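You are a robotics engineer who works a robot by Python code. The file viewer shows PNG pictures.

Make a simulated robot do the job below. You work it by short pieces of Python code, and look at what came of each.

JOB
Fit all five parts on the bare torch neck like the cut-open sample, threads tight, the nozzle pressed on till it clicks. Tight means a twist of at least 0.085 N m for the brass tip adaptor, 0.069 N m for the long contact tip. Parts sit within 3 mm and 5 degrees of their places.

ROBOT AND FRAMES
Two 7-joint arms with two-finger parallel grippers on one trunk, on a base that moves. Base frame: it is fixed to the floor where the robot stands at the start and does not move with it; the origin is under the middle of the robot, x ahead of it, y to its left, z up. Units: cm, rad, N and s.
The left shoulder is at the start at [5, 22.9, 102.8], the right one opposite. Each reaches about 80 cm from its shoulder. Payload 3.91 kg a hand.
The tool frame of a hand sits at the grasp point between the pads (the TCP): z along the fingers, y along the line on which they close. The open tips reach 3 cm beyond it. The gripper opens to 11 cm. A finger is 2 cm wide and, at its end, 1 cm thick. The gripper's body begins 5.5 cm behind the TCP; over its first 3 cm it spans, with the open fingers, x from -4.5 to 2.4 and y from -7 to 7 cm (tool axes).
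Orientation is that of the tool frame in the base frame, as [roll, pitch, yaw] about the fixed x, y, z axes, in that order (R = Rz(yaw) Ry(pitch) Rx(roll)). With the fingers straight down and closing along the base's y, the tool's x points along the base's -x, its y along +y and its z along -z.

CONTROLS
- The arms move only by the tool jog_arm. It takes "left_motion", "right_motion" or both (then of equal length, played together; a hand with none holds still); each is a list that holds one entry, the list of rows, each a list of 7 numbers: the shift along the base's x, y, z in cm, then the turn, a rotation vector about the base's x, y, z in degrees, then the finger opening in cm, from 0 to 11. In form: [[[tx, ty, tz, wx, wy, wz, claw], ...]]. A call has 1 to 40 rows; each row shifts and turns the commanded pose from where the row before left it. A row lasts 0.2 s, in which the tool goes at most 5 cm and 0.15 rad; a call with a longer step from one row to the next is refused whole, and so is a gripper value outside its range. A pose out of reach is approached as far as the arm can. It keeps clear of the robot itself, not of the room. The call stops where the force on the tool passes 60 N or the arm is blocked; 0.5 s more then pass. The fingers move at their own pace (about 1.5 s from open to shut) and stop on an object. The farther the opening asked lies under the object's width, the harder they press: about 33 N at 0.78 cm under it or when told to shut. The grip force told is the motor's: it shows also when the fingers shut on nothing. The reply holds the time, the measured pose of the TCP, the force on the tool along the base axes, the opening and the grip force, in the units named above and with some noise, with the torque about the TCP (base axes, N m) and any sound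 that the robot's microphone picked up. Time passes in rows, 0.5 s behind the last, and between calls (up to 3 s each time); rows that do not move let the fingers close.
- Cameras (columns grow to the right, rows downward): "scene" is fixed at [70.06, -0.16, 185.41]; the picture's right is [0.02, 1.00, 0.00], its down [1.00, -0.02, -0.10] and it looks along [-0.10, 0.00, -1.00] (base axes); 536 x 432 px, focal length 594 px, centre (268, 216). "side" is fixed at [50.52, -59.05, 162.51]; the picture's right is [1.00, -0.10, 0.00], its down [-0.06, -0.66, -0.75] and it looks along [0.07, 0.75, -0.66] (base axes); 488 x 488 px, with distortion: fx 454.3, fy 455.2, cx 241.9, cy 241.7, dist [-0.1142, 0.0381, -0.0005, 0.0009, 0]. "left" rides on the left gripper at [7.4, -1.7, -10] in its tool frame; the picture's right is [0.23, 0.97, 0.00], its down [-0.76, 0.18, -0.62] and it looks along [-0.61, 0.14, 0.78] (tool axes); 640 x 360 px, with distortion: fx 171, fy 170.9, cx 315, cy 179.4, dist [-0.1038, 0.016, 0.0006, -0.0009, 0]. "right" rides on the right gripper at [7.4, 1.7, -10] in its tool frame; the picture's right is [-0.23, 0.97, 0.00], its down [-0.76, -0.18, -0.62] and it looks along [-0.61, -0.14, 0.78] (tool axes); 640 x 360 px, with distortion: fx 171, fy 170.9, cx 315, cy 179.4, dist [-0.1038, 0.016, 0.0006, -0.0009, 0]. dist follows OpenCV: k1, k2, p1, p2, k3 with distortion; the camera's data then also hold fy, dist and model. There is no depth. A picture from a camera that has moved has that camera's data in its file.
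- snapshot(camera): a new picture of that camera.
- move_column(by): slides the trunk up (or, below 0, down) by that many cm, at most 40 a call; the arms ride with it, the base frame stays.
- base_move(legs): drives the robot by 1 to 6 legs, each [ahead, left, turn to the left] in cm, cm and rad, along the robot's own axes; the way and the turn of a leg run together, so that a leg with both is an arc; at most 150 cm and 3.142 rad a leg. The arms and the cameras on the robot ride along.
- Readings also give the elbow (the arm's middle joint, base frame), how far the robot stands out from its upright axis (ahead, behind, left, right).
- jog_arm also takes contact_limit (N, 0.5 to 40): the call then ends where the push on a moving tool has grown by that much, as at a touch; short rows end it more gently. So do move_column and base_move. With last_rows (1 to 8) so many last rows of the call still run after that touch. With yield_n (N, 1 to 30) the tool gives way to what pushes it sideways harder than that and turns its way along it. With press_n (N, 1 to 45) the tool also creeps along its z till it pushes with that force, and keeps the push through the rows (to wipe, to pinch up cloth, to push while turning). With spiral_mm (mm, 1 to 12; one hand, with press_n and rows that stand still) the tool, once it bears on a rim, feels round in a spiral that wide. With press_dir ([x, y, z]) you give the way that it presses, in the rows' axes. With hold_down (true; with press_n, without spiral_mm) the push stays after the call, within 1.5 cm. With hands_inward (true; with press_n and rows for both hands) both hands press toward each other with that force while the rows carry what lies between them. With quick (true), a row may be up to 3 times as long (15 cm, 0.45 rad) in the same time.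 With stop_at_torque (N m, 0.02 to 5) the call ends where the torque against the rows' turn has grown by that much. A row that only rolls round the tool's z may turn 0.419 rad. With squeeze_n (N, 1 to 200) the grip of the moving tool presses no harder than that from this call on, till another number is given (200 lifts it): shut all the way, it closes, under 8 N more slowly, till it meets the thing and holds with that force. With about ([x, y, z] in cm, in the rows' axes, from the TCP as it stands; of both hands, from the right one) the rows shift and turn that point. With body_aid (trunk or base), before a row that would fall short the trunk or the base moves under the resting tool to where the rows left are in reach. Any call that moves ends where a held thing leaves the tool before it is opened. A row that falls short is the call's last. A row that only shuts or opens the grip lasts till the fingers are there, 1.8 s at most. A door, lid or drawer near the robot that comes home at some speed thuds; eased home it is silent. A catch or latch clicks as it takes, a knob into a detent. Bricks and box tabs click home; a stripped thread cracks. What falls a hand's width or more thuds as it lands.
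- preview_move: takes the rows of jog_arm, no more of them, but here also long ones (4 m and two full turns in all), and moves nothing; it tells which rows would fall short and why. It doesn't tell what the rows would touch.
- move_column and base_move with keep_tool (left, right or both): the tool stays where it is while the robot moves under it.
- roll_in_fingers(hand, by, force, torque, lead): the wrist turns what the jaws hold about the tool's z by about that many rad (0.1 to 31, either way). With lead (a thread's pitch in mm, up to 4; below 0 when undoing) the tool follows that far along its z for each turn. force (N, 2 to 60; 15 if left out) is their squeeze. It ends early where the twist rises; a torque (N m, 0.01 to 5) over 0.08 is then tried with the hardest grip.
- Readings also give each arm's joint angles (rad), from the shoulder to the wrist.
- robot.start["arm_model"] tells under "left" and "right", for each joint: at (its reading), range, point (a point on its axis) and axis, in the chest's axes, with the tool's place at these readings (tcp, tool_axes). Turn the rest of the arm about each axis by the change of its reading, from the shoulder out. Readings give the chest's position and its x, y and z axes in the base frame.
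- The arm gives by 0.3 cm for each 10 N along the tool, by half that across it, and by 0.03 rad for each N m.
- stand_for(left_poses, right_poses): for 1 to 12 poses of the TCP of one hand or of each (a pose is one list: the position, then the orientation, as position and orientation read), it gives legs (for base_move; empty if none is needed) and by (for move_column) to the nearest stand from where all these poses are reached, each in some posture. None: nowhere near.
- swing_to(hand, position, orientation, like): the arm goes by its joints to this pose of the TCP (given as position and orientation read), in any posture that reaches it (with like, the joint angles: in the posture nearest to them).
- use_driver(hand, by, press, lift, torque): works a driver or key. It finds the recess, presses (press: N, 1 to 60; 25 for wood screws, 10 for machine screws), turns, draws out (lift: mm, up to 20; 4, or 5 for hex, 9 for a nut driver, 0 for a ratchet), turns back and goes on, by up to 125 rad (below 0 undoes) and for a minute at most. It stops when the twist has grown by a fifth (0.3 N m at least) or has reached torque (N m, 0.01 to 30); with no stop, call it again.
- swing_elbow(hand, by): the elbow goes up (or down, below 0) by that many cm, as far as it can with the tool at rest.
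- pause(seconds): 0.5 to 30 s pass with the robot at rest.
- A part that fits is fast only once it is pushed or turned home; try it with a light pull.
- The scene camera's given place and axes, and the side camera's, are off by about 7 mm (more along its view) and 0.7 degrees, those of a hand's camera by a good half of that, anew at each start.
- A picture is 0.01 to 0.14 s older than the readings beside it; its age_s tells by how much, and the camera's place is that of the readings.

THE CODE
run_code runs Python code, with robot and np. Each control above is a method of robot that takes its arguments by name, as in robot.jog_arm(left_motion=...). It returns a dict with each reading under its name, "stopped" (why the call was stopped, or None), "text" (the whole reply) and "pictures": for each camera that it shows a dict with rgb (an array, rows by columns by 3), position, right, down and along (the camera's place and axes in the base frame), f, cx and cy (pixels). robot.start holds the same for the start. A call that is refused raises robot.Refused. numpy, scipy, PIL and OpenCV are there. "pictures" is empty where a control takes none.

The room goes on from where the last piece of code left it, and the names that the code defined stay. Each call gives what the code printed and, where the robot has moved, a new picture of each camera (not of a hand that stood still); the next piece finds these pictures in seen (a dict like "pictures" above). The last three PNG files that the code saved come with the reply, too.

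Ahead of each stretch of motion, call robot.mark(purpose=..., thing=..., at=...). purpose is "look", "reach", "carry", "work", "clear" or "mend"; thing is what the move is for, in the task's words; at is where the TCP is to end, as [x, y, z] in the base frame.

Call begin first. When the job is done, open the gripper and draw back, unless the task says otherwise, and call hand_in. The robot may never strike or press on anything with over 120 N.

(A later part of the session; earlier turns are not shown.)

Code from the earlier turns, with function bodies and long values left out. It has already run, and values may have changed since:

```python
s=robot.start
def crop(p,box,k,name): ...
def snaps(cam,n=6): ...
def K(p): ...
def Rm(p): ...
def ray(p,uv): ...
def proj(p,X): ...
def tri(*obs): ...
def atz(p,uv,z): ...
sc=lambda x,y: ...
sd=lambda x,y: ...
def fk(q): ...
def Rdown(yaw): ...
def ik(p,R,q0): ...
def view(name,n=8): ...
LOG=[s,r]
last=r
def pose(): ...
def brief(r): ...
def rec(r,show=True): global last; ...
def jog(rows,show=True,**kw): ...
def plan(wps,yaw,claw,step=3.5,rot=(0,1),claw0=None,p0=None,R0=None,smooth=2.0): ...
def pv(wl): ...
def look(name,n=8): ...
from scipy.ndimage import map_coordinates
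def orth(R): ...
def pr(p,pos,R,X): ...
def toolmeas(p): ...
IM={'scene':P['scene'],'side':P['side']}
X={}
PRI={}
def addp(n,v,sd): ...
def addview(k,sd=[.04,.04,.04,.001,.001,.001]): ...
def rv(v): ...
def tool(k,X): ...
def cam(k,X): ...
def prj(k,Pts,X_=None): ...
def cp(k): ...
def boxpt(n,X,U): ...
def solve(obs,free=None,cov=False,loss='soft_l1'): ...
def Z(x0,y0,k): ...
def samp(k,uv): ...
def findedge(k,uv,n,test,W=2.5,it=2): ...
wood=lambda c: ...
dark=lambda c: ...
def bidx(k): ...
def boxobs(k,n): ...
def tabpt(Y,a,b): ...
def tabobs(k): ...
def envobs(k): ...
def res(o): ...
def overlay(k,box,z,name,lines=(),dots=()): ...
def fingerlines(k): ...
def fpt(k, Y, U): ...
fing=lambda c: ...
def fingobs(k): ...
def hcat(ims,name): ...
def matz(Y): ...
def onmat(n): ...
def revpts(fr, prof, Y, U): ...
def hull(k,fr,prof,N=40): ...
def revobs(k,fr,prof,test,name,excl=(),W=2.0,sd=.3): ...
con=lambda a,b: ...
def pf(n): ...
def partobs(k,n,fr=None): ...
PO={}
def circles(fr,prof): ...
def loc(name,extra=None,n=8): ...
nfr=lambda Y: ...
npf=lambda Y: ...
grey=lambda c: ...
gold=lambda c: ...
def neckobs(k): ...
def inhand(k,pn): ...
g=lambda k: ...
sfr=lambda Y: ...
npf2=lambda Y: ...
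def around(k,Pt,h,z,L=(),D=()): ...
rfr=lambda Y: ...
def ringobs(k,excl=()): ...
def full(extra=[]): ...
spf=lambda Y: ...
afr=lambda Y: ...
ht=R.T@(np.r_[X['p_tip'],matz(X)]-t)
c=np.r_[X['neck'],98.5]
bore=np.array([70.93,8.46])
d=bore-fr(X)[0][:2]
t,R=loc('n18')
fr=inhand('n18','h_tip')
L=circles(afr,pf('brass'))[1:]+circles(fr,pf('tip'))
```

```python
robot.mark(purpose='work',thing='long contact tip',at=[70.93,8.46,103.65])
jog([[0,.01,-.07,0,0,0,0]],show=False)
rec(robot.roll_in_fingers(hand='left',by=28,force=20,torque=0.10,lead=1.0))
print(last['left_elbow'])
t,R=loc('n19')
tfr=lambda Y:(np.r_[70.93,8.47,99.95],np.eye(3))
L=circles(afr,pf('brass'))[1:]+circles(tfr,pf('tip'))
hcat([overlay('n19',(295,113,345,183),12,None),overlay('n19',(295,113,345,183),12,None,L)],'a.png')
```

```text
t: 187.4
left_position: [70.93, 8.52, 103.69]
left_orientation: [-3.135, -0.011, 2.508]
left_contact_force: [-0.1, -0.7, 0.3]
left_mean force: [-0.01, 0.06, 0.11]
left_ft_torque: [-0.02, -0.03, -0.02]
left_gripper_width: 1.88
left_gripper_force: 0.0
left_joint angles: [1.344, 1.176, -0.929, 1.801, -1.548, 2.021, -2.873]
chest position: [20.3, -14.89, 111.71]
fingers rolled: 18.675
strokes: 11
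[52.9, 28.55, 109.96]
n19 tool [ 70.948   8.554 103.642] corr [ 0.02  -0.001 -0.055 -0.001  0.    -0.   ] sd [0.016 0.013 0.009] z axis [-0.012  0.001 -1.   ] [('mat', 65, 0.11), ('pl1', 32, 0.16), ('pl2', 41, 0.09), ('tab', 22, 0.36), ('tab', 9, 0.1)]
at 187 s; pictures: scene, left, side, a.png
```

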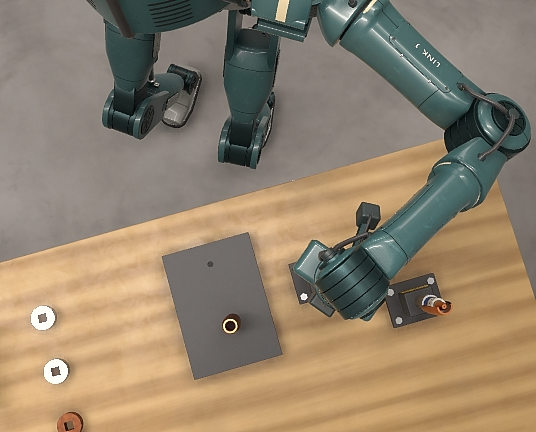

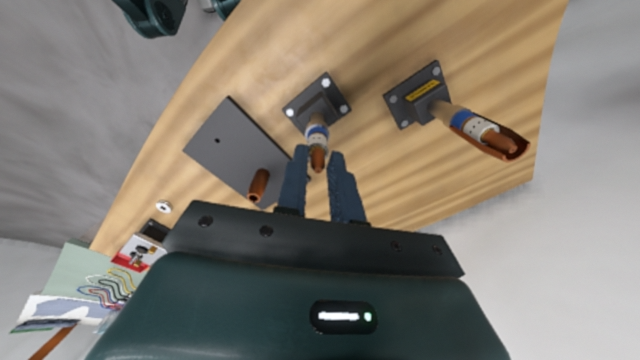

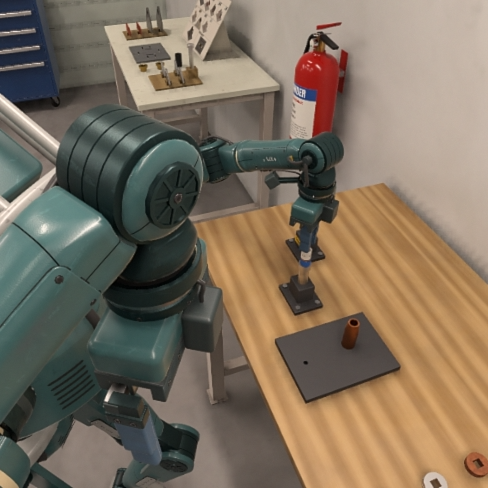

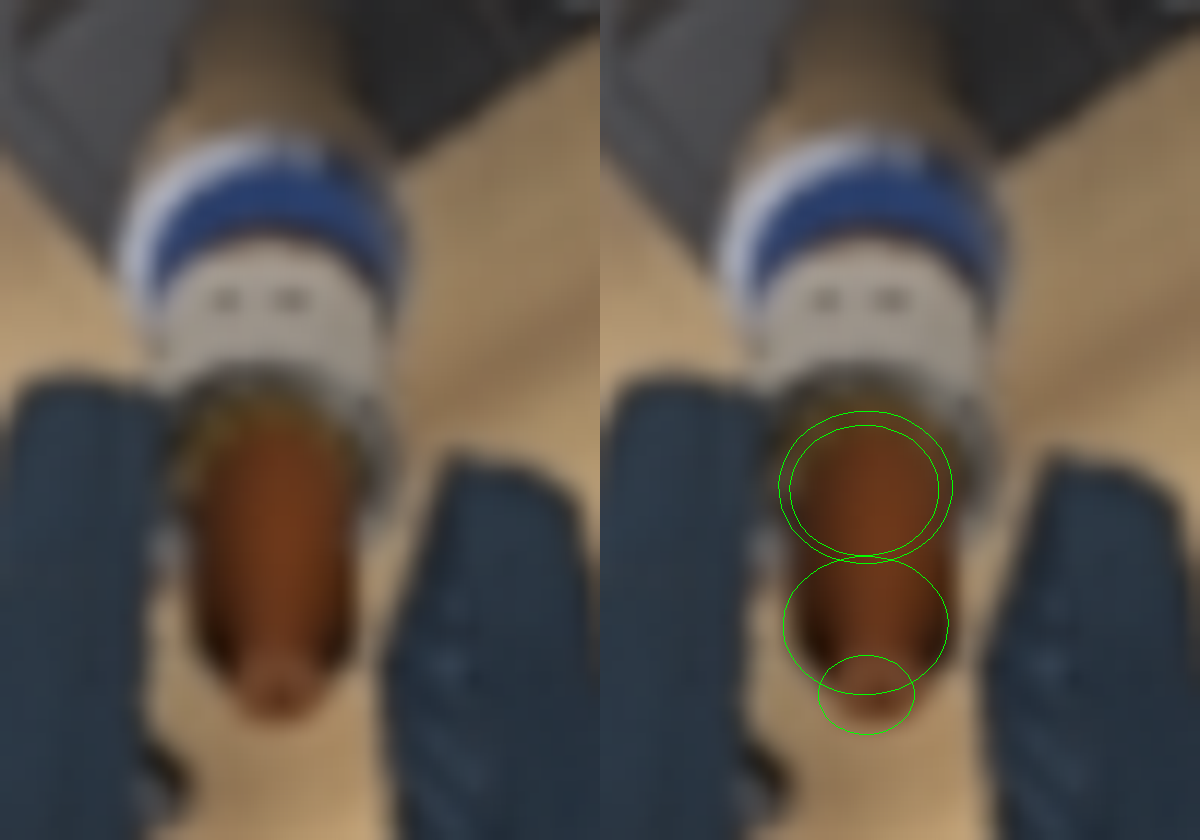

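```python
robot.mark(purpose='work',thing='long contact tip',at=[70.93,8.5,103.62])
jog([[0,0,0,0,0,22.5,1.9]]*7)
t,R=loc('n20');print('axis at grip',t+R[:,2]*2.3)
rec(robot.roll_in_fingers(hand='left',by=8,force=20,torque=0.10,lead=1.0))
print(last['left_elbow'])
t,R=loc('n21')
L=circles(afr,pf('brass'))[1:]+circles(tfr,pf('tip'))
hcat([overlay('n20',(295,113,345,183),10,None,L),overlay('n21',(295,113,345,183),10,None),overlay('n21',(295,113,345,183),10,None,L)],'a.png')
```

```text
t: 189.3
left_position: [70.89, 8.52, 103.55]
left_orientation: [-3.134, -0.006, -1.026]
left_contact_force: [-0.1, -0.6, -0.4]
left_ft_torque: [0.0, -0.02, 0.03]
left_gripper_width: 1.88
left_gripper_force: 0.0
left_joint angles: [1.478, 1.22, -1.103, 1.822, -1.511, 1.939, -0.12]
left joints allow a turn about the tool's z of: [2.793, -3.142]
chest position: [20.3, -14.89, 111.7]
n20 tool [ 70.901   8.444 103.646] corr [-0.05  -0.098  0.09   0.     0.001 -0.   ] sd [0.018 0.015 0.014] z axis [ 0.009 -0.001 -1.   ] [('mat', 45, 0.1), ('pl1', 37, 0.11), ('pl2', 42, 0.13), ('tab', 13, 0.2), ('tab', 5, 0.15)]
axis at grip [ 70.922   8.442 101.346]
t: 219.5
left_position: [70.88, 8.49, 103.53]
left_orientation: [-3.132, 0.01, -2.871]
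left_contact_force: [0.7, -0.4, -0.1]
left_mean force: [-0.05, -0.09, -0.16]
left_ft_torque: [0.01, -0.01, 0.0]
left_gripper_width: 1.88
left_gripper_force: 0.1
left_joint angles: [1.293, 1.182, -0.876, 1.827, -1.569, 2.007, -1.965]
chest position: [20.3, -14.87, 111.93]
fingers rolled: 7.994
strokes: 5
[52.41, 28.67, 109.6]
n21 tool [ 70.867   8.501 103.549] corr [-0.035  0.039  0.043 -0.001 -0.    -0.   ] sd [0.016 0.012 0.01 ] z axis [ 0.013 -0.006 -1.   ] [('mat', 70, 0.08), ('pl1', 39, 0.1), ('pl2', 30, 0.13), ('tab', 11, 0.12), ('tab', 18, 0.25)]
at 220 s; pictures: scene, left, side, a.png
```

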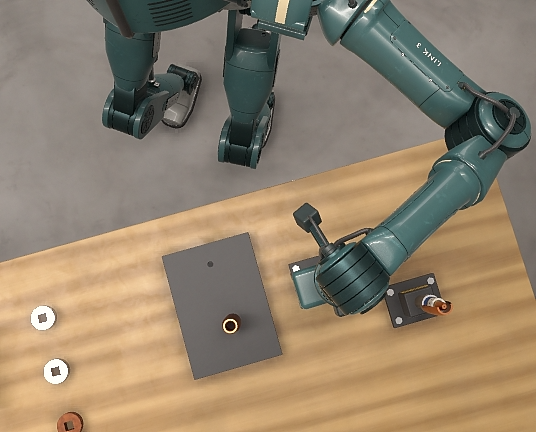

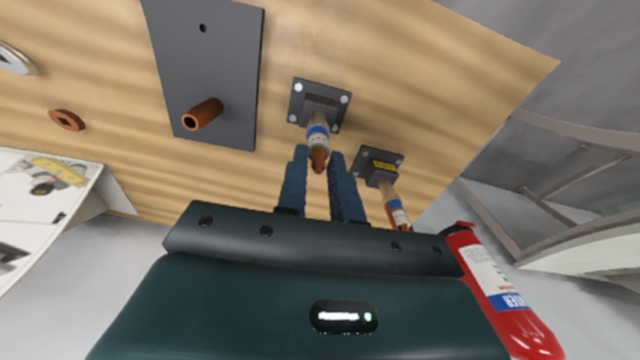

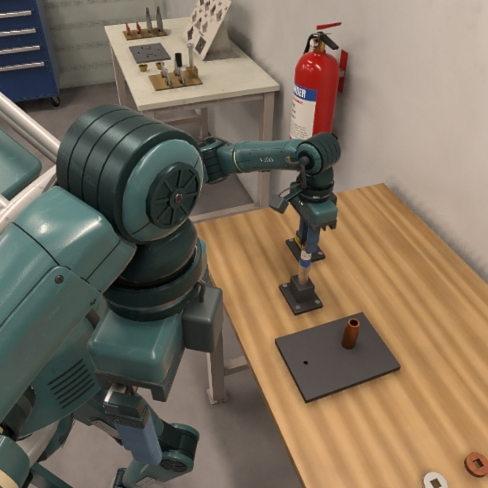

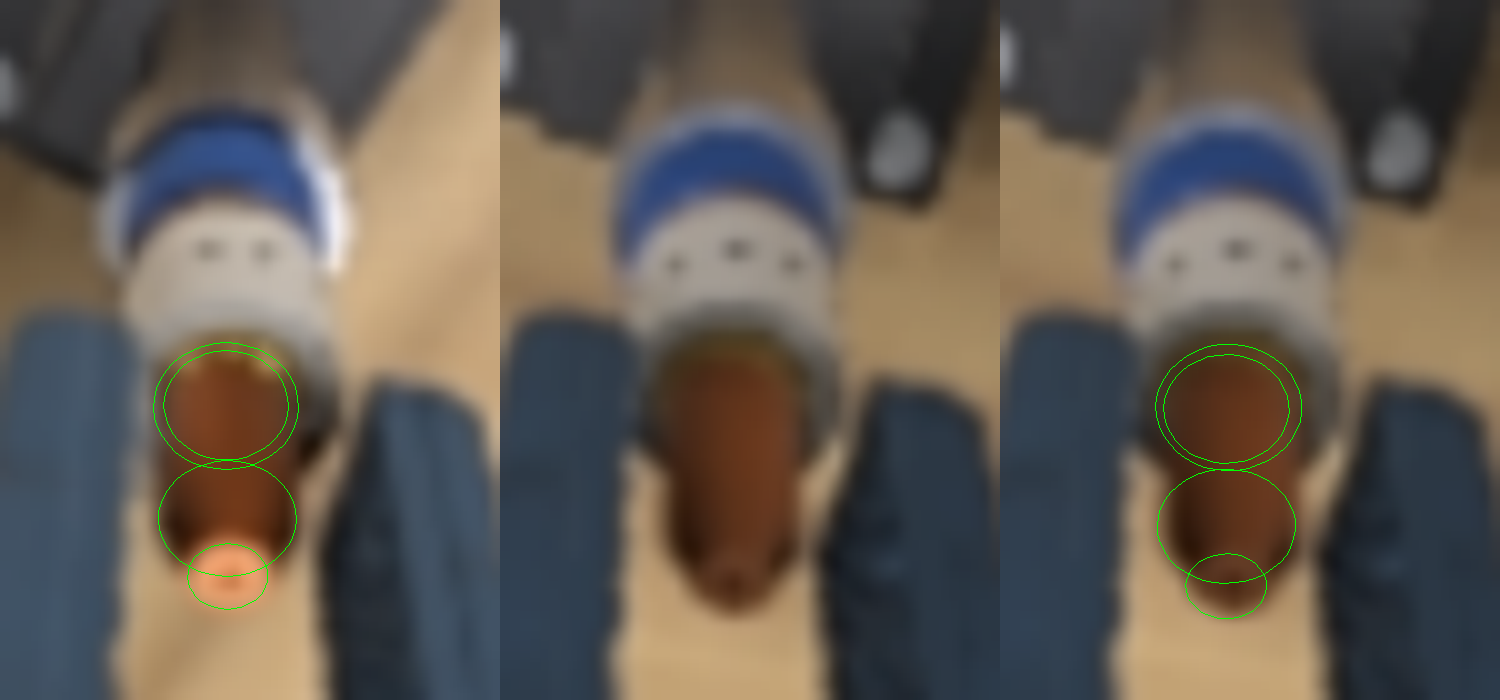

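```python
for l in LOG:
    ks=[k for k in l if k not in s and k not in('left_mean force','right_mean force') and 'joints allow' not in k]
    if ks: print(l['t'],{k:l[k] for k in ks},l['stopped'])
def darkspot(k,uv,rad=1.6):
    uv=np.array(uv,float);im=IM[k]['rgb'][...,0]
    for i in range(3):
        g=np.mgrid[-rad:rad+.01:.25,-rad:rad+.01:.25].reshape(2,-1).T;g=g[np.hypot(*g.T)<=rad]
        v=map_coordinates(im,[uv[1]+g[:,1],uv[0]+g[:,0]],order=3)
        w=np.clip(np.percentile(v,60)-v,0,None);uv=uv+(w[:,None]*g).sum(0)/w.sum()
    return uv
z12,z10=Z(295,113,12),Z(295,113,10)
H={'n18':z12(280,695),'n19':z12(280,693),'n20':z10(231,582),'n21':z10(234,580)}
for k in H:
    uv=darkspot(k,H[k],1.3);H[k]=uv;o,v=ray(cp(k),uv);a=np.array([70.93,8.49]);lam=(a-o[:2])@v[:2]/(v[:2]@v[:2]);print(k,uv,o+lam*v)
print(tri((cp('n19'),H['n19']),(cp('n20'),H['n20'])))
print('sample',tri((cp('n8'),Z(440,70,8)(1002,531)),(cp('scene'),Z(400,280,16)(708,422))))
c=np.r_[X['pl2'][:2],100]
IM['side3']=dict(snaps('side',8),base='side')
hcat([around('n19',c,48,9),overlay('side3',(292,222,322,277),16,None)],'a.png')
```

```text
12.7 {'stopped in row 9 (left hand)': "the force on the tool changed by as much as was asked; the commanded pose now lies on the row's line, as far along as the tool got"} stopped in row 9 (left hand): the force on the tool changed by as much as was asked; the commanded pose now lies on the row's line, as far along as the tool got
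19.1 {'the left tool went since the first touch': [0.11, -0.03, 0.01], 'stopped in row 4 (left hand)': 'it sank and bears again, or is held from two sides; the commanded pose is now the measured one'} stopped in row 4 (left hand): it sank and bears again, or is held from two sides; the commanded pose is now the measured one
40.2 {'the left tool went since the first touch': [0.01, 0.03, -0.06], 'stopped in row 3 (left hand)': 'it sank and bears again, or is held from two sides; the commanded pose is now the measured one'} stopped in row 3 (left hand): it sank and bears again, or is held from two sides; the commanded pose is now the measured one
71.5 {'fingers rolled': 7.714, 'strokes': 8} the arm has no room for the strokes
105.6 {'fingers rolled': 11.065, 'strokes': 6} the twist at the wrist rose to the torque asked for
118.8 {'stopped in row 15 (left hand)': "the force on the tool changed by as much as was asked; the commanded pose now lies on the row's line, as far along as the tool got"} stopped in row 15 (left hand): the force on the tool changed by as much as was asked; the commanded pose now lies on the row's line, as far along as the tool got
130.6 {'stopped in row 9 (left hand)': "the force on the tool changed by as much as was asked; the commanded pose now lies on the row's line, as far along as the tool got"} stopped in row 9 (left hand): the force on the tool changed by as much as was asked; the commanded pose now lies on the row's line, as far along as the tool got
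187.4 {'fingers rolled': 18.675, 'strokes': 11} None
219.5 {'fingers rolled': 7.994, 'strokes': 5} None
n18 [317.977 170.874] [ 70.891   8.425 103.018]
n19 [317.871 170.742] [ 70.958   8.559 102.683]
n20 [317.61  170.663] [ 70.902   8.462 102.675]
n21 [317.767 170.999] [ 70.914   8.519 102.593]
(array([ 70.928,   8.512, 102.674]), [0.056, 0.056])
sample (array([ 75.123,  24.047, 102.621]), [0.005, 0.005])
at 220 s; pictures: a.png
```

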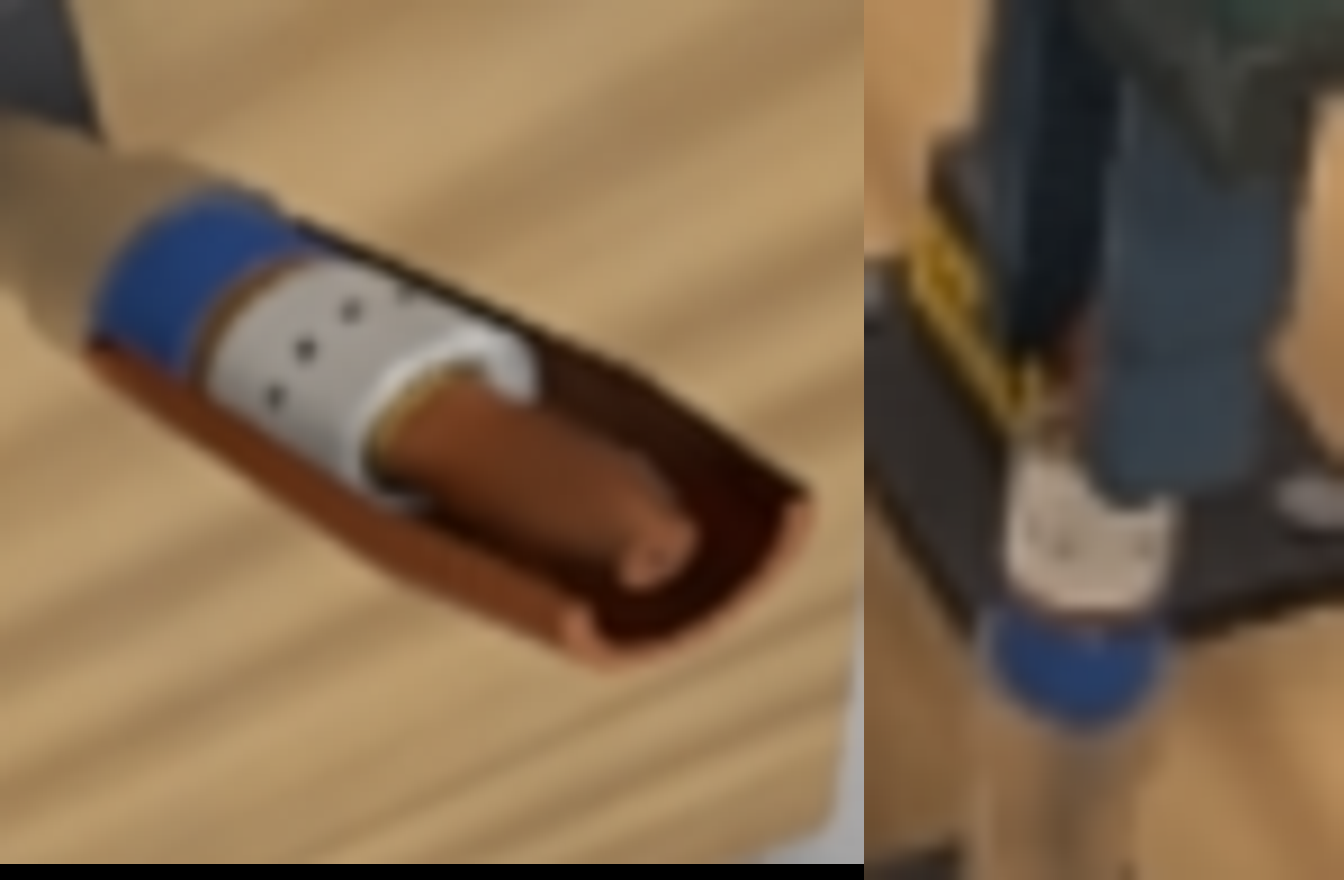

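```python
robot.mark(purpose='work',thing='long contact tip',at=[70.9,8.5,103.55])
jog([[0,0,0,0,0,0,0]],squeeze_n=200)
jog([[0,0,0,0,0,-3,0]]*14,stop_at_torque=0.10)
def tq(n=5):
    T=[last['left_ft_torque']]
    for i in range(n): T.append(rec(robot.pause(seconds=.5),False)['left_ft_torque'])
    T=np.array(T);print('Tz',T[:,2],T.mean(0),last['left_mean force'],last['left_gripper_force'])
tq(4)
```

```text
t: 220.1
left_position: [70.87, 8.52, 103.53]
left_orientation: [-3.132, 0.01, -2.87]
left_contact_force: [-0.6, 0.6, 0.4]
left_mean force: [0.2, 0.39, -0.04]
left_ft_torque: [0.06, 0.02, 0.04]
left_gripper_width: 1.04
left_gripper_force: 32.9
left_joint angles: [1.293, 1.182, -0.876, 1.827, -1.571, 2.009, -1.965]
left joints allow a turn about the tool's z of: [1.047, -4.887]
chest position: [20.3, -14.86, 111.94]
t: 221.9
left_position: [70.85, 8.57, 103.58]
left_orientation: [3.141, 0.006, -3.054]
left_contact_force: [-0.5, 1.5, -0.3]
left_ft_torque: [0.0, -0.01, -0.05]
left_gripper_width: 1.05
left_gripper_force: 33.2
left_joint angles: [1.415, 1.206, -1.028, 1.824, -1.529, 1.967, -2.149]
left joints allow a turn about the tool's z of: [0.873, -5.061]
chest position: [20.47, -14.79, 111.75]
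stopped in row 5 (left hand): the torque grew by the amount asked; the commanded pose is now the measured one
Tz [-0.05 -0.04 -0.11 -0.09 -0.06] [-0.006 -0.026 -0.07 ] [0.33, 0.33, 0.01] 33.4
at 224 s; pictures: scene, left, side
```

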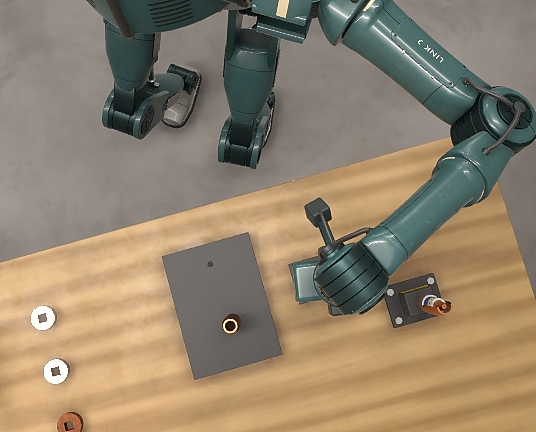

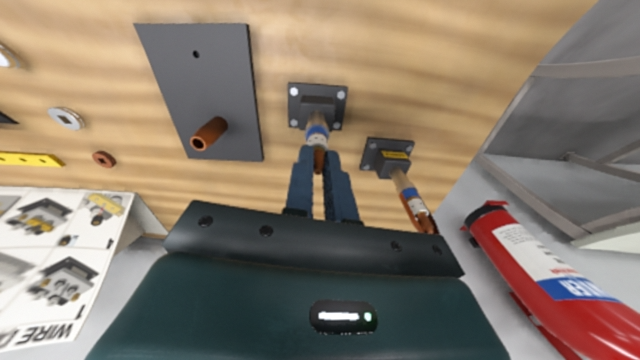

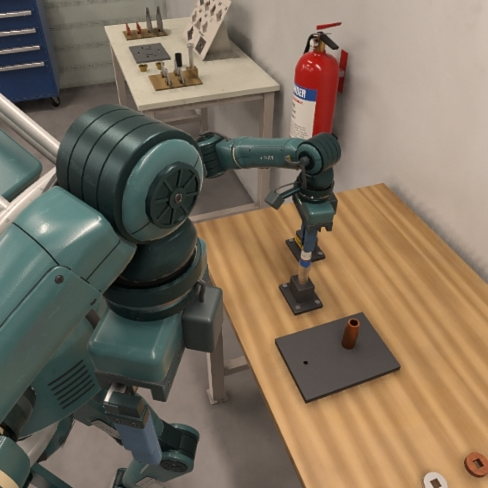

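```python
jog([[0,0,0,0,0,-1.5,0]]*2)
tq(5)
```

```text
t: 224.9
left_position: [70.86, 8.57, 103.58]
left_orientation: [-3.141, 0.008, -3.096]
left_contact_force: [-0.9, 0.6, 0.3]
left_ft_torque: [-0.01, 0.03, 0.14]
left_gripper_width: 1.05
left_gripper_force: 33.5
left_joint angles: [1.471, 1.215, -1.087, 1.82, -1.513, 1.953, -2.19]
left joints allow a turn about the tool's z of: [0.698, -5.061]
chest position: [20.19, -14.71, 111.48]
Tz [0.14 0.11 0.13 0.09 0.13 0.07] [-0.008 -0.     0.112] [-0.42, 0.19, -0.42] 33.0
at 227 s; pictures: scene, side
```

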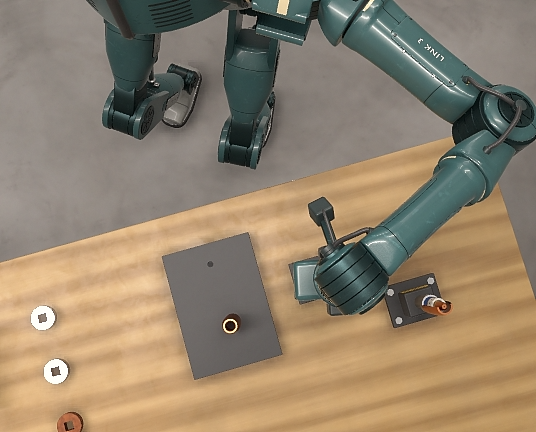

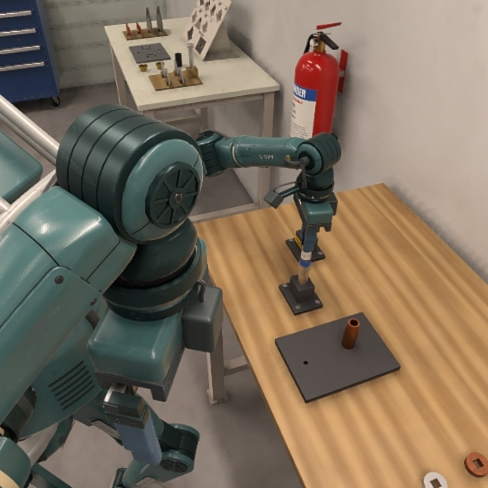

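```python
robot.mark(purpose='clear',thing='long contact tip',at=[70.9,8.5,107.2])
jog([[0,0,0,0,0,0,2.4]]+plan([[70.9,8.52,107.2]],0.05,3.6,step=2))
t,R=loc('n22');print(last['left_elbow'])
c=np.r_[X['neck'],99.5];L=circles(nfr,npf2)[:3]+circles(tfr,pf('tip'))
IM['side3']=dict(snaps('side',8),base='side')
hcat([around('n22',c,25,11),around('n22',c,25,11,L),overlay('side3',(292,227,322,277),11,None)],'a.png')
C=orth(np.array(last['chest axes']).T);c0=np.array(last['chest position']);q=np.array(last['left_joint angles']);p0=fk(q)[0];p1=C.T@(np.array([78.05,-6.15,91])-c0)
for a in np.linspace(0,1,7)[1:]:
    q,e=ik(p0+(p1-p0)*a,C.T@Rdown(.3),q);J=[C@j+c0 for j in fk(q)[2]]
    u=(J[5]-J[4])/np.linalg.norm(J[5]-J[4]);w=np.array([70.9,8.5,102.6])-J[4]
    print(J[3],J[4],np.linalg.norm(w-u*(w@u)).round(1))
```

```text
t: 228.7
left_position: [70.97, 8.35, 107.16]
left_orientation: [-3.141, -0.001, -3.096]
left_contact_force: [0.2, 0.1, 0.2]
left_ft_torque: [0.04, 0.0, 0.0]
left_gripper_width: 3.54
left_gripper_force: 0.1
left_joint angles: [1.634, 1.185, -1.178, 1.765, -1.45, 2.007, -2.187]
left joints allow a turn about the tool's z of: [0.698, -5.061]
chest position: [20.19, -14.73, 111.78]
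n22 tool [ 70.888   8.427 107.195] corr [-0.079  0.032  0.034 -0.    -0.001 -0.001] sd [0.018 0.015 0.011] z axis [-0.  0. -1.] [('mat', 96, 0.1), ('pl1', 36, 0.12), ('pl2', 34, 0.19), ('tab', 18, 0.23)]
[52.73, 28.55, 113.45]
[ 53.903  27.393 112.737] [ 60.766  21.374 116.318] 18.7
[ 55.245  25.95  111.95 ] [ 62.102  19.571 114.858] 15.9
[ 56.582  24.269 111.066] [ 63.421  17.617 113.328] 13.2
[ 57.855  22.358 110.098] [ 64.686  15.517 111.74 ] 10.8
[ 59.019  20.217 109.064] [ 65.864  13.274 110.11 ] 8.5
[ 60.031  17.839 107.985] [ 66.929  10.885 108.453] 6.5
at 229 s; pictures: scene, left, side, a.png
```

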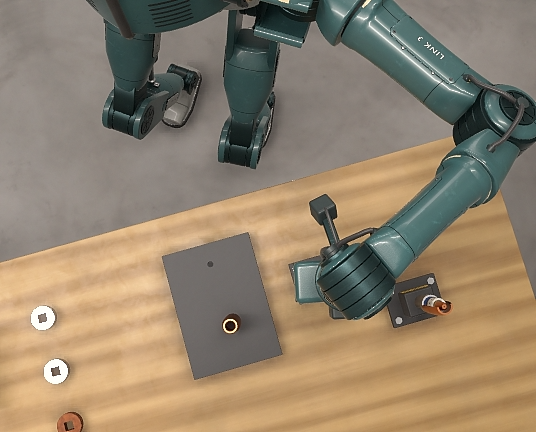

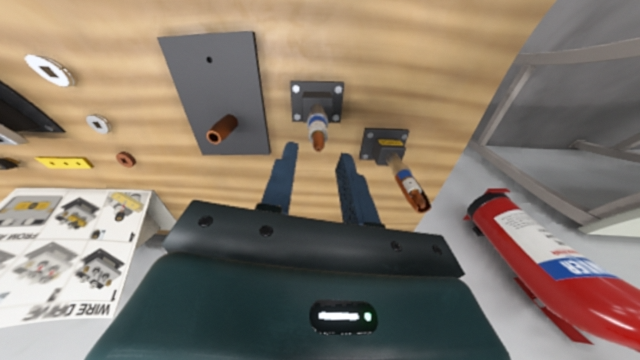

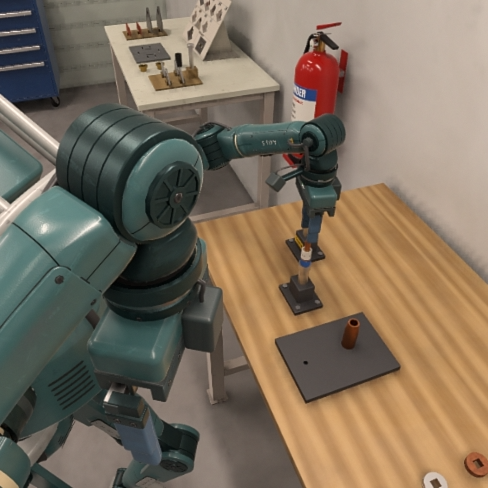

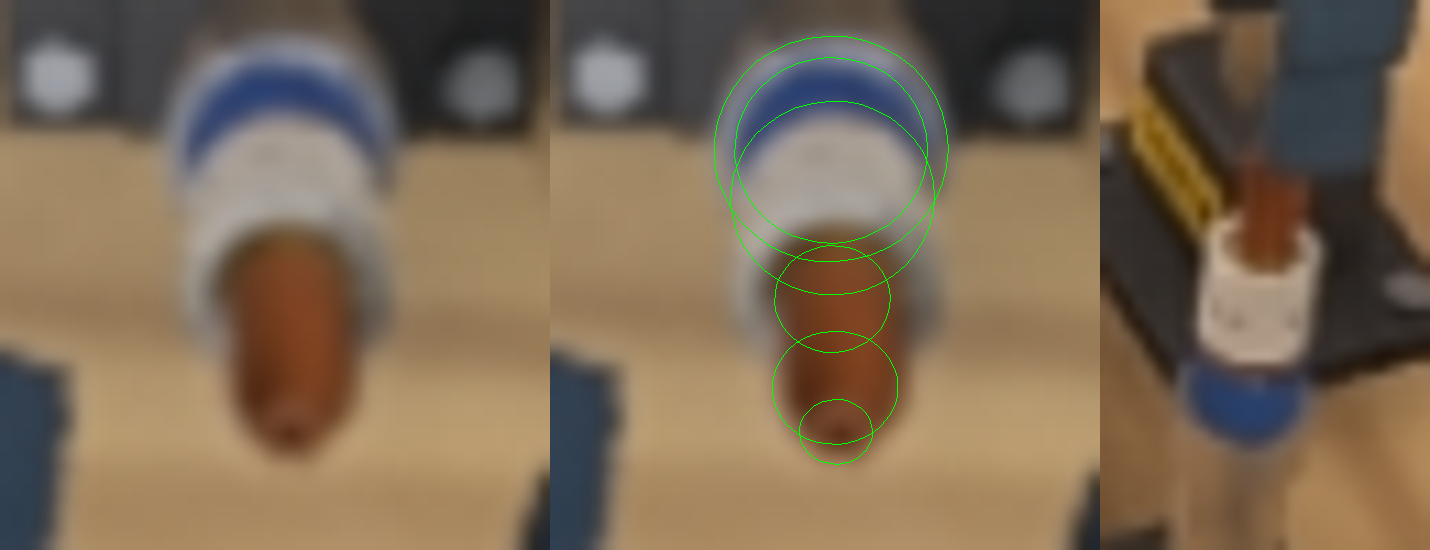

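```python
robot.mark(purpose='reach',thing='nozzle',at=[78.05,-6.15,90.9])
rec(robot.swing_elbow(hand='left',by=8),False);print(last['left_elbow'],last['stopped'])
for it in range(2):
    PO['noz']=sum([partobs(k,'noz') for k in ['scene','side','v2','v3','n1','n3','n5','w1','w2','n14','n19']],[]);S,e=solve(PO['noz'],['p_noz','s_noz'])
print(X['p_noz'],X['s_noz'])
jog(plan([[72.5,5,107],[77.9,-5.9,101],[*X['p_noz'],97]],0.3,4.2,smooth=3,step=4.5))
t,R=loc('z1',lambda k:partobs(k,'noz'))
d=X['p_noz']-t[:2];print(d,last['left_elbow'])
assert np.linalg.norm(d)<.4 and last['left_elbow'][2]>112
jog(plan([[*X['p_noz'],90.9]],0.3,3.8,p0=t,R0=R,step=2))
t,R=loc('z2',lambda k:partobs(k,'noz'))
hz=R.T@(np.r_[X['p_noz'],matz(X)]-t);print(hz,last['left_elbow'])
c=np.r_[X['p_noz'],90];L=circles(onmat('noz'),pf('noz'))
hcat([around('z2',c,45,8),around('z2',c,45,8,L+fingerlines('z2'))],'a.png')
```

```text
[50.01, 28.98, 120.76] None
[78.043 -6.155] [6.538 1.375 4.849 1.131 0.8  ]
t: 232.0
left_position: [78.08, -6.05, 97.0]
left_orientation: [3.137, -0.003, -2.844]
left_contact_force: [-0.6, -0.2, -0.2]
left_ft_torque: [0.0, 0.01, 0.02]
left_gripper_width: 4.15
left_gripper_force: 0.1
left_joint angles: [2.026, 0.686, -2.143, 1.464, -1.185, 1.361, -1.909]
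left joints allow a turn about the tool's z of: [1.047, -5.061]
chest position: [20.2, -14.78, 111.59]
z1 tool [78.074 -6.068 96.917] corr [ 0.019 -0.009 -0.131 -0.003 -0.001  0.001] sd [0.012 0.007 0.01 ] z axis [-0.004  0.002 -1.   ] [('mat', 56, 0.13), ('pl1', 39, 0.22), ('pl2', 24, 0.08), ('tab', 7, 0.1), ('noz', 54, 0.25)]
[-0.031 -0.086] [58.97, 16.13, 121.48]
t: 233.2
left_position: [77.83, -6.32, 90.95]
left_orientation: [3.138, 0.004, -2.843]
left_contact_force: [-0.2, 0.2, -0.3]
left_ft_torque: [-0.01, 0.0, -0.03]
left_gripper_width: 3.75
left_gripper_force: 0.2
left_joint angles: [1.918, 0.686, -2.164, 1.487, -1.262, 1.243, -1.874]
left joints allow a turn about the tool's z of: [1.047, -4.887]
chest position: [20.22, -14.79, 111.59]
z2 tool [77.916 -6.197 90.878] corr [ 0.021  0.025 -0.028 -0.001  0.001  0.001] sd [0.007 0.005 0.006] z axis [ 0.002  0.006 -1.   ] [('mat', 47, 0.14), ('pl1', 33, 0.2), ('pl2', 13, 0.09), ('tab', 3, 0.09), ('noz', 60, 0.28)]
[-0.118 -0.019  4.619] [59.89, 16.34, 119.24]
at 233 s; pictures: scene, left, side, a.png
```

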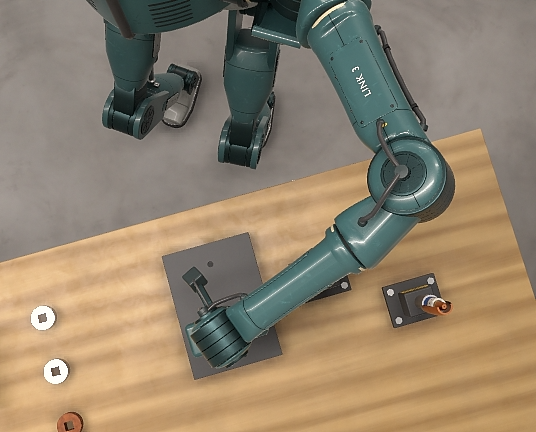

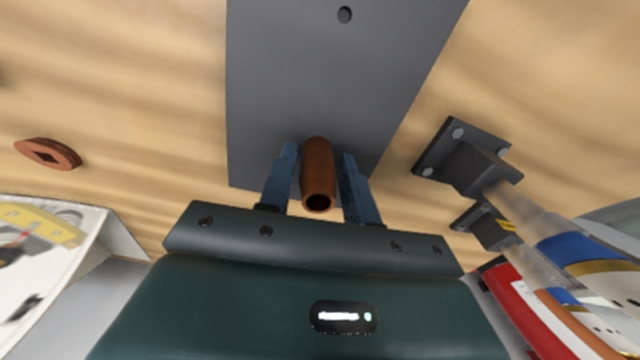

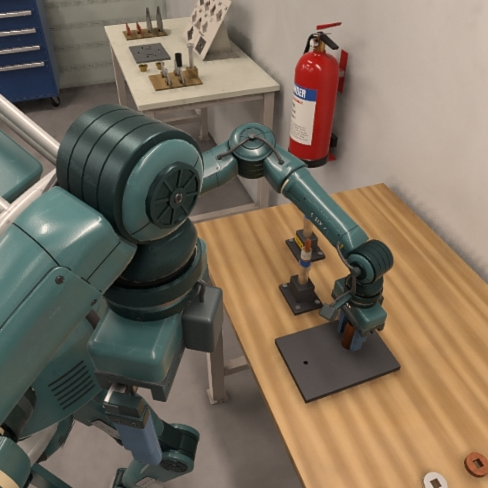

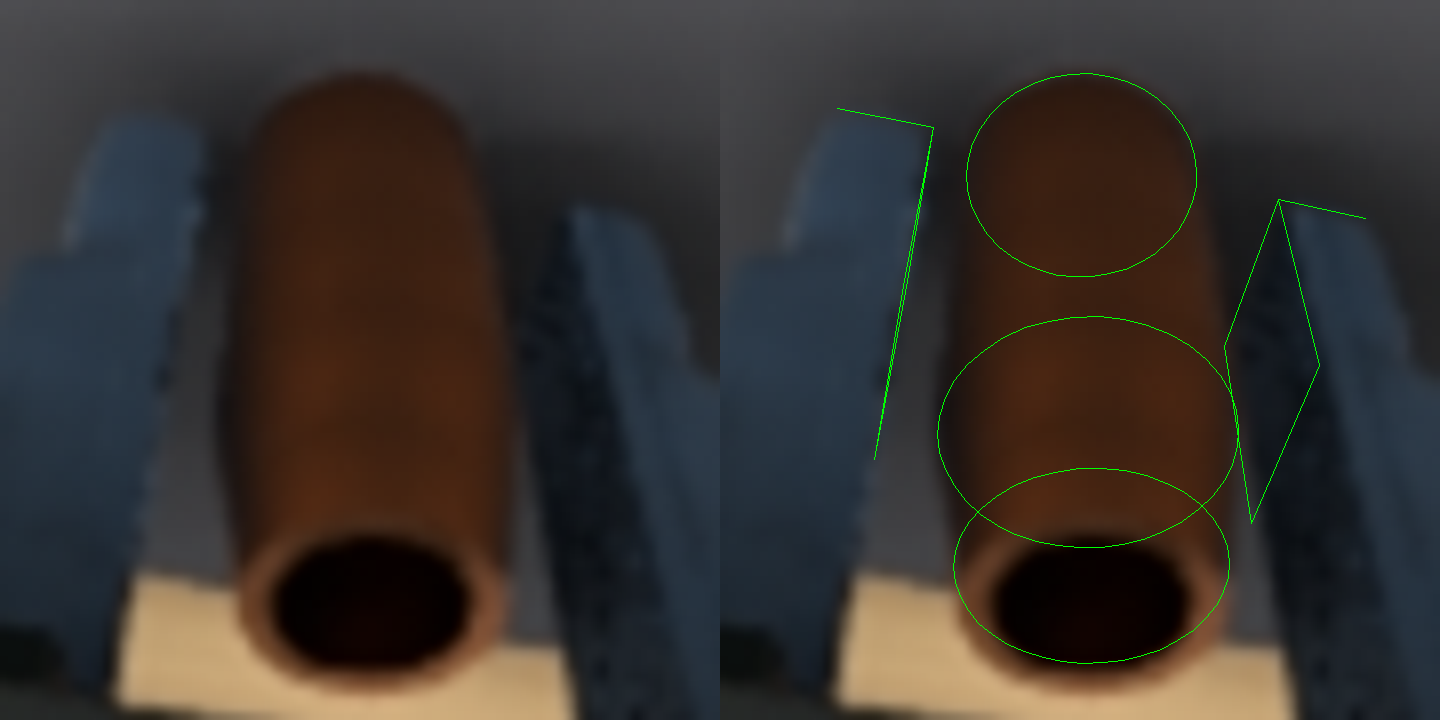

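```python
jog([[.08,.025,0,0,0,0,3.2],[0,0,0,0,0,0,0]],squeeze_n=200)
assert 2.3<last['left_gripper_width']<3
robot.mark(purpose='carry',thing='nozzle',at=[70.93,8.5,108.2])
jog(plan([[78.0,-6.1,104],[72.6,4.5,109.8],[70.95,8.52,108.2]],0.3,0,p0=t+[.08,.025,0],R0=R,smooth=3,step=4))
t,R=loc('n23')
IM['side3']=dict(snaps('side',8),base='side')
X['s_noz'][:4]=[6.95,1.375,4.6,1.07];PRI['s_noz']=(X['s_noz'].copy(),np.array([.1,.02,.3,.05,.1]))
for it in range(2):
    PO['noz']=sum([partobs(k,'noz') for k in ['side','n1','n3','n5','w1','w2','n14','z1','z2']],[]);S,e=solve(PO['noz'],['s_noz'])
print(X['s_noz'])
addp('h_noz',[-.03,0,4.62,0,0],[.08,.03,.04,.005,.02])
fr=inhand('n23','h_noz')
for it in range(3):
    o=revobs('n23',fr,pf('noz'),lambda a,b:(a[:,0]>1.3*a[:,1])&(b[:,0]<1.35*b[:,1])&(b[:,0]>90),'noz');S,e=solve(o,['h_noz'])
print(X['h_noz'],S,fr(X))
L=circles(nfr,npf2)[:3]+circles(tfr,pf('tip'))+circles(fr,pf('noz'))
hcat([overlay('n23',(290,105,350,220),8,None),overlay('n23',(290,105,350,220),8,None,L,[q['uv'] for q in o]),overlay('side3',(290,210,325,277),13,None,L)],'a.png')
```

```text
t: 234.3
left_position: [77.96, -6.25, 90.95]
left_orientation: [-3.14, 0.004, -2.842]
left_contact_force: [-0.1, -0.2, 0.0]
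left_ft_torque: [-0.01, 0.01, 0.01]
left_gripper_width: 2.79
left_gripper_force: 32.9
left_joint angles: [1.929, 0.679, -2.185, 1.484, -1.246, 1.227, -1.883]
left joints allow a turn about the tool's z of: [1.047, -4.887]
chest position: [20.16, -14.77, 111.72]
t: 236.7
left_position: [70.88, 8.65, 108.3]
left_orientation: [-3.134, -0.002, -2.846]
left_contact_force: [0.7, 0.9, -0.6]
left_ft_torque: [-0.08, -0.01, 0.0]
left_gripper_width: 2.79
left_gripper_force: 32.9
left_joint angles: [2.431, 1.15, -2.15, 1.749, -1.211, 1.73, -2.018]
left joints allow a turn about the tool's z of: [0.873, -5.061]
chest position: [20.16, -14.75, 111.67]
n23 tool [ 70.87    8.556 108.296] corr [-0.04  -0.039  0.022 -0.    -0.001 -0.   ] sd [0.02  0.016 0.011] z axis [ 0.002 -0.007 -1.   ] [('mat', 79, 0.09), ('pl1', 40, 0.13), ('pl2', 26, 0.14), ('tab', 13, 0.09), ('tab', 18, 0.21)]
[6.946 1.378 4.809 1.096 0.8  ]
[-0.03   0.003  4.664 -0.004 -0.012] {'h_noz': array([0.016, 0.01 , 0.034, 0.002, 0.006])} (array([ 70.908,   8.538, 103.632]), array([[-0.956,  0.292, -0.013],
       [-0.292, -0.956, -0.001],
       [-0.013,  0.003,  1.   ]]))
at 237 s; pictures: scene, left, side, a.png
```

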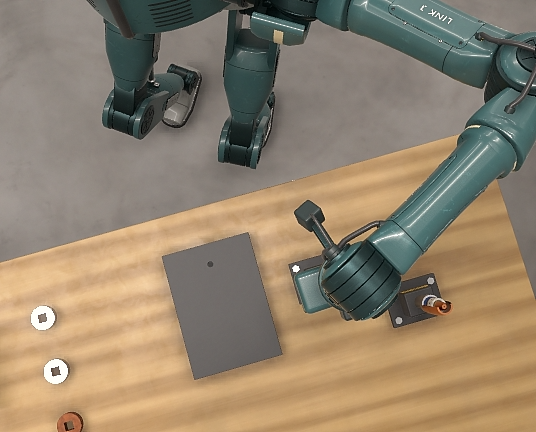

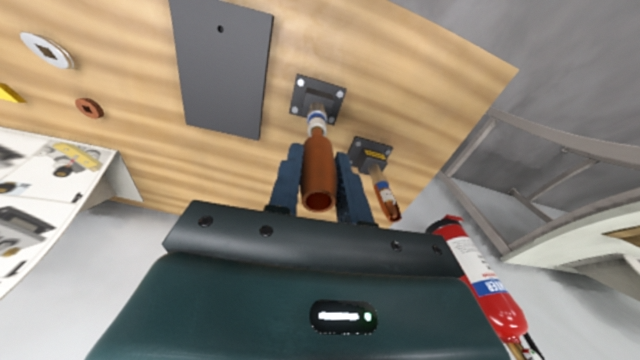

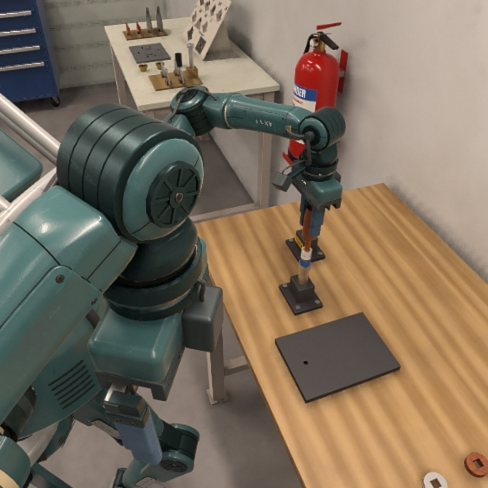

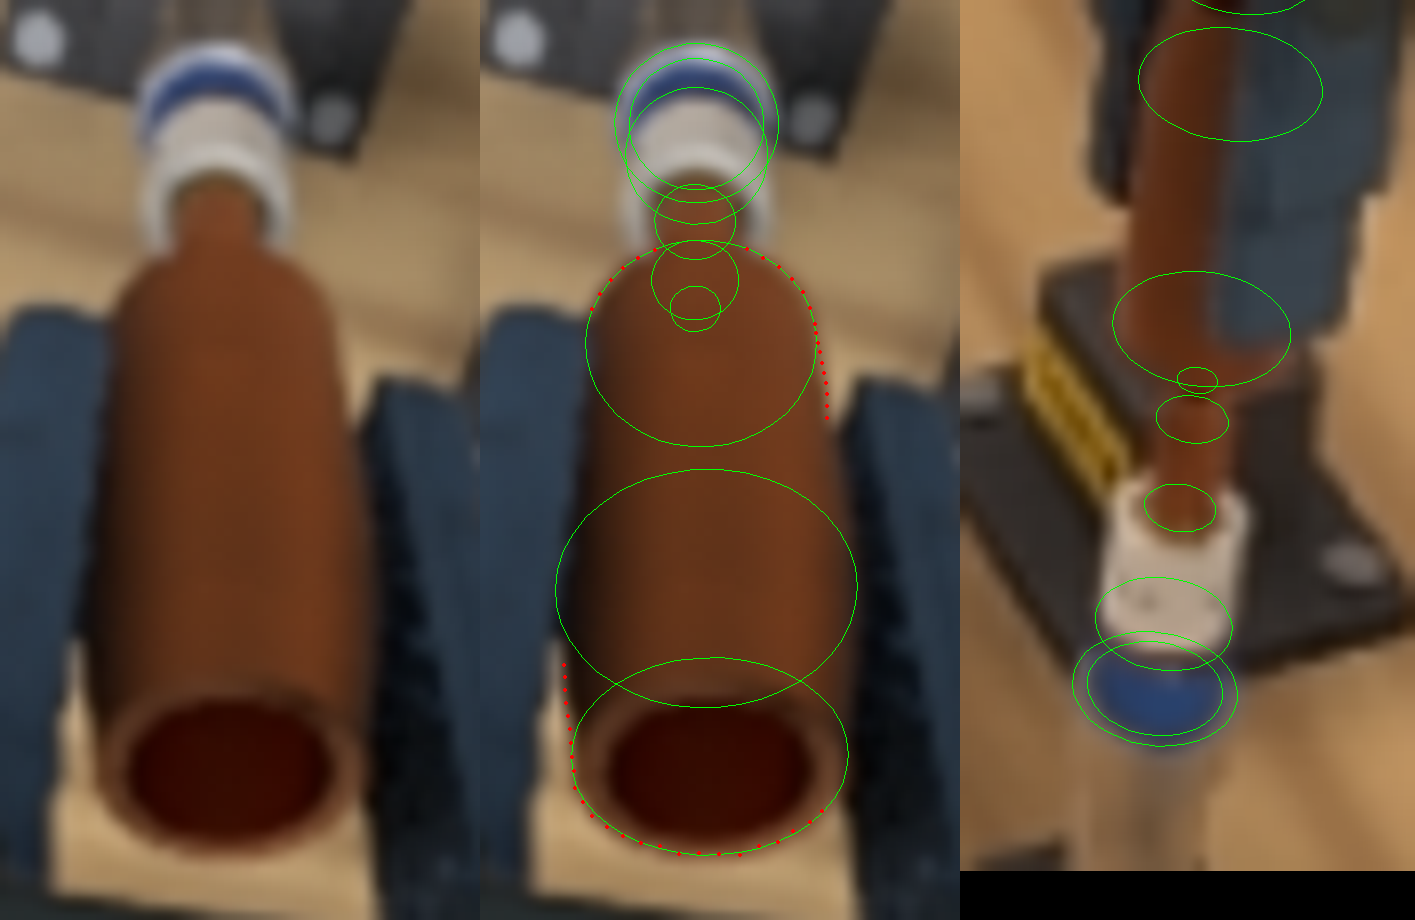

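```python
robot.mark(purpose='carry',thing='nozzle',at=[70.9,8.51,101.0])
jog([[-.01,-.04,-.8,0,0,0,0],[0,0,-1.5,0,0,0,0],[0,0,-.8,0,0,0,0]],show=False)
t,R=loc('n24');fr=inhand('n24','h_noz');d=X['neck']-fr(X)[0][:2];print('off',d,fr(X)[0],last['left_contact_force'])
assert np.linalg.norm(d)<.25
jog([[d[0],d[1],-.15,0,0,0,0]]+[[0,0,-.25,0,0,0,0]]*18,contact_limit=6)
t,R=loc('n25');fr=inhand('n25','h_noz');print(fr(X)[0])
IM['side3']=dict(snaps('side',8),base='side')
L=circles(nfr,npf2)[:1]+circles(fr,pf('noz'))
hcat([overlay('n25',(290,105,350,220),8,None),overlay('n25',(290,105,350,220),8,None,L),overlay('side3',(290,215,325,282),13,None)],'a.png')
```

```text
n24 tool [ 70.934   8.476 105.205] corr [-0.015 -0.009  0.07  -0.    -0.    -0.001] sd [0.018 0.014 0.01 ] z axis [ 0.002 -0.004 -1.   ] [('mat', 72, 0.1), ('pl1', 39, 0.16), ('pl2', 22, 0.15), ('tab', 12, 0.08), ('tab', 18, 0.1)]
off [-0.047  0.031] [ 70.972   8.469 100.541] [0.3, -0.3, -2.0]
t: 241.7
left_position: [70.99, 8.52, 101.64]
left_orientation: [-3.139, 0.002, -2.844]
left_contact_force: [0.1, 0.9, -1.3]
left_ft_torque: [0.06, -0.03, -0.01]
left_gripper_width: 2.79
left_gripper_force: 33.3
left_joint angles: [2.307, 1.208, -2.176, 1.834, -1.311, 1.597, -1.993]
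left joints allow a turn about the tool's z of: [0.873, -5.061]
chest position: [20.21, -14.71, 111.73]
stopped in row 17 (left hand): the force on the tool changed by as much as was asked; the commanded pose now lies on the row's line, as far along as the tool got
n25 tool [ 70.903   8.518 101.626] corr [-0.028  0.005 -0.011 -0.001 -0.     0.   ] sd [0.015 0.011 0.009] z axis [ 0.002 -0.003 -1.   ] [('mat', 67, 0.09), ('pl1', 40, 0.11), ('pl2', 22, 0.1), ('tab', 11, 0.15), ('tab', 16, 0.14)]
[70.94   8.515 96.962]
at 242 s; pictures: scene, left, side, a.png
```

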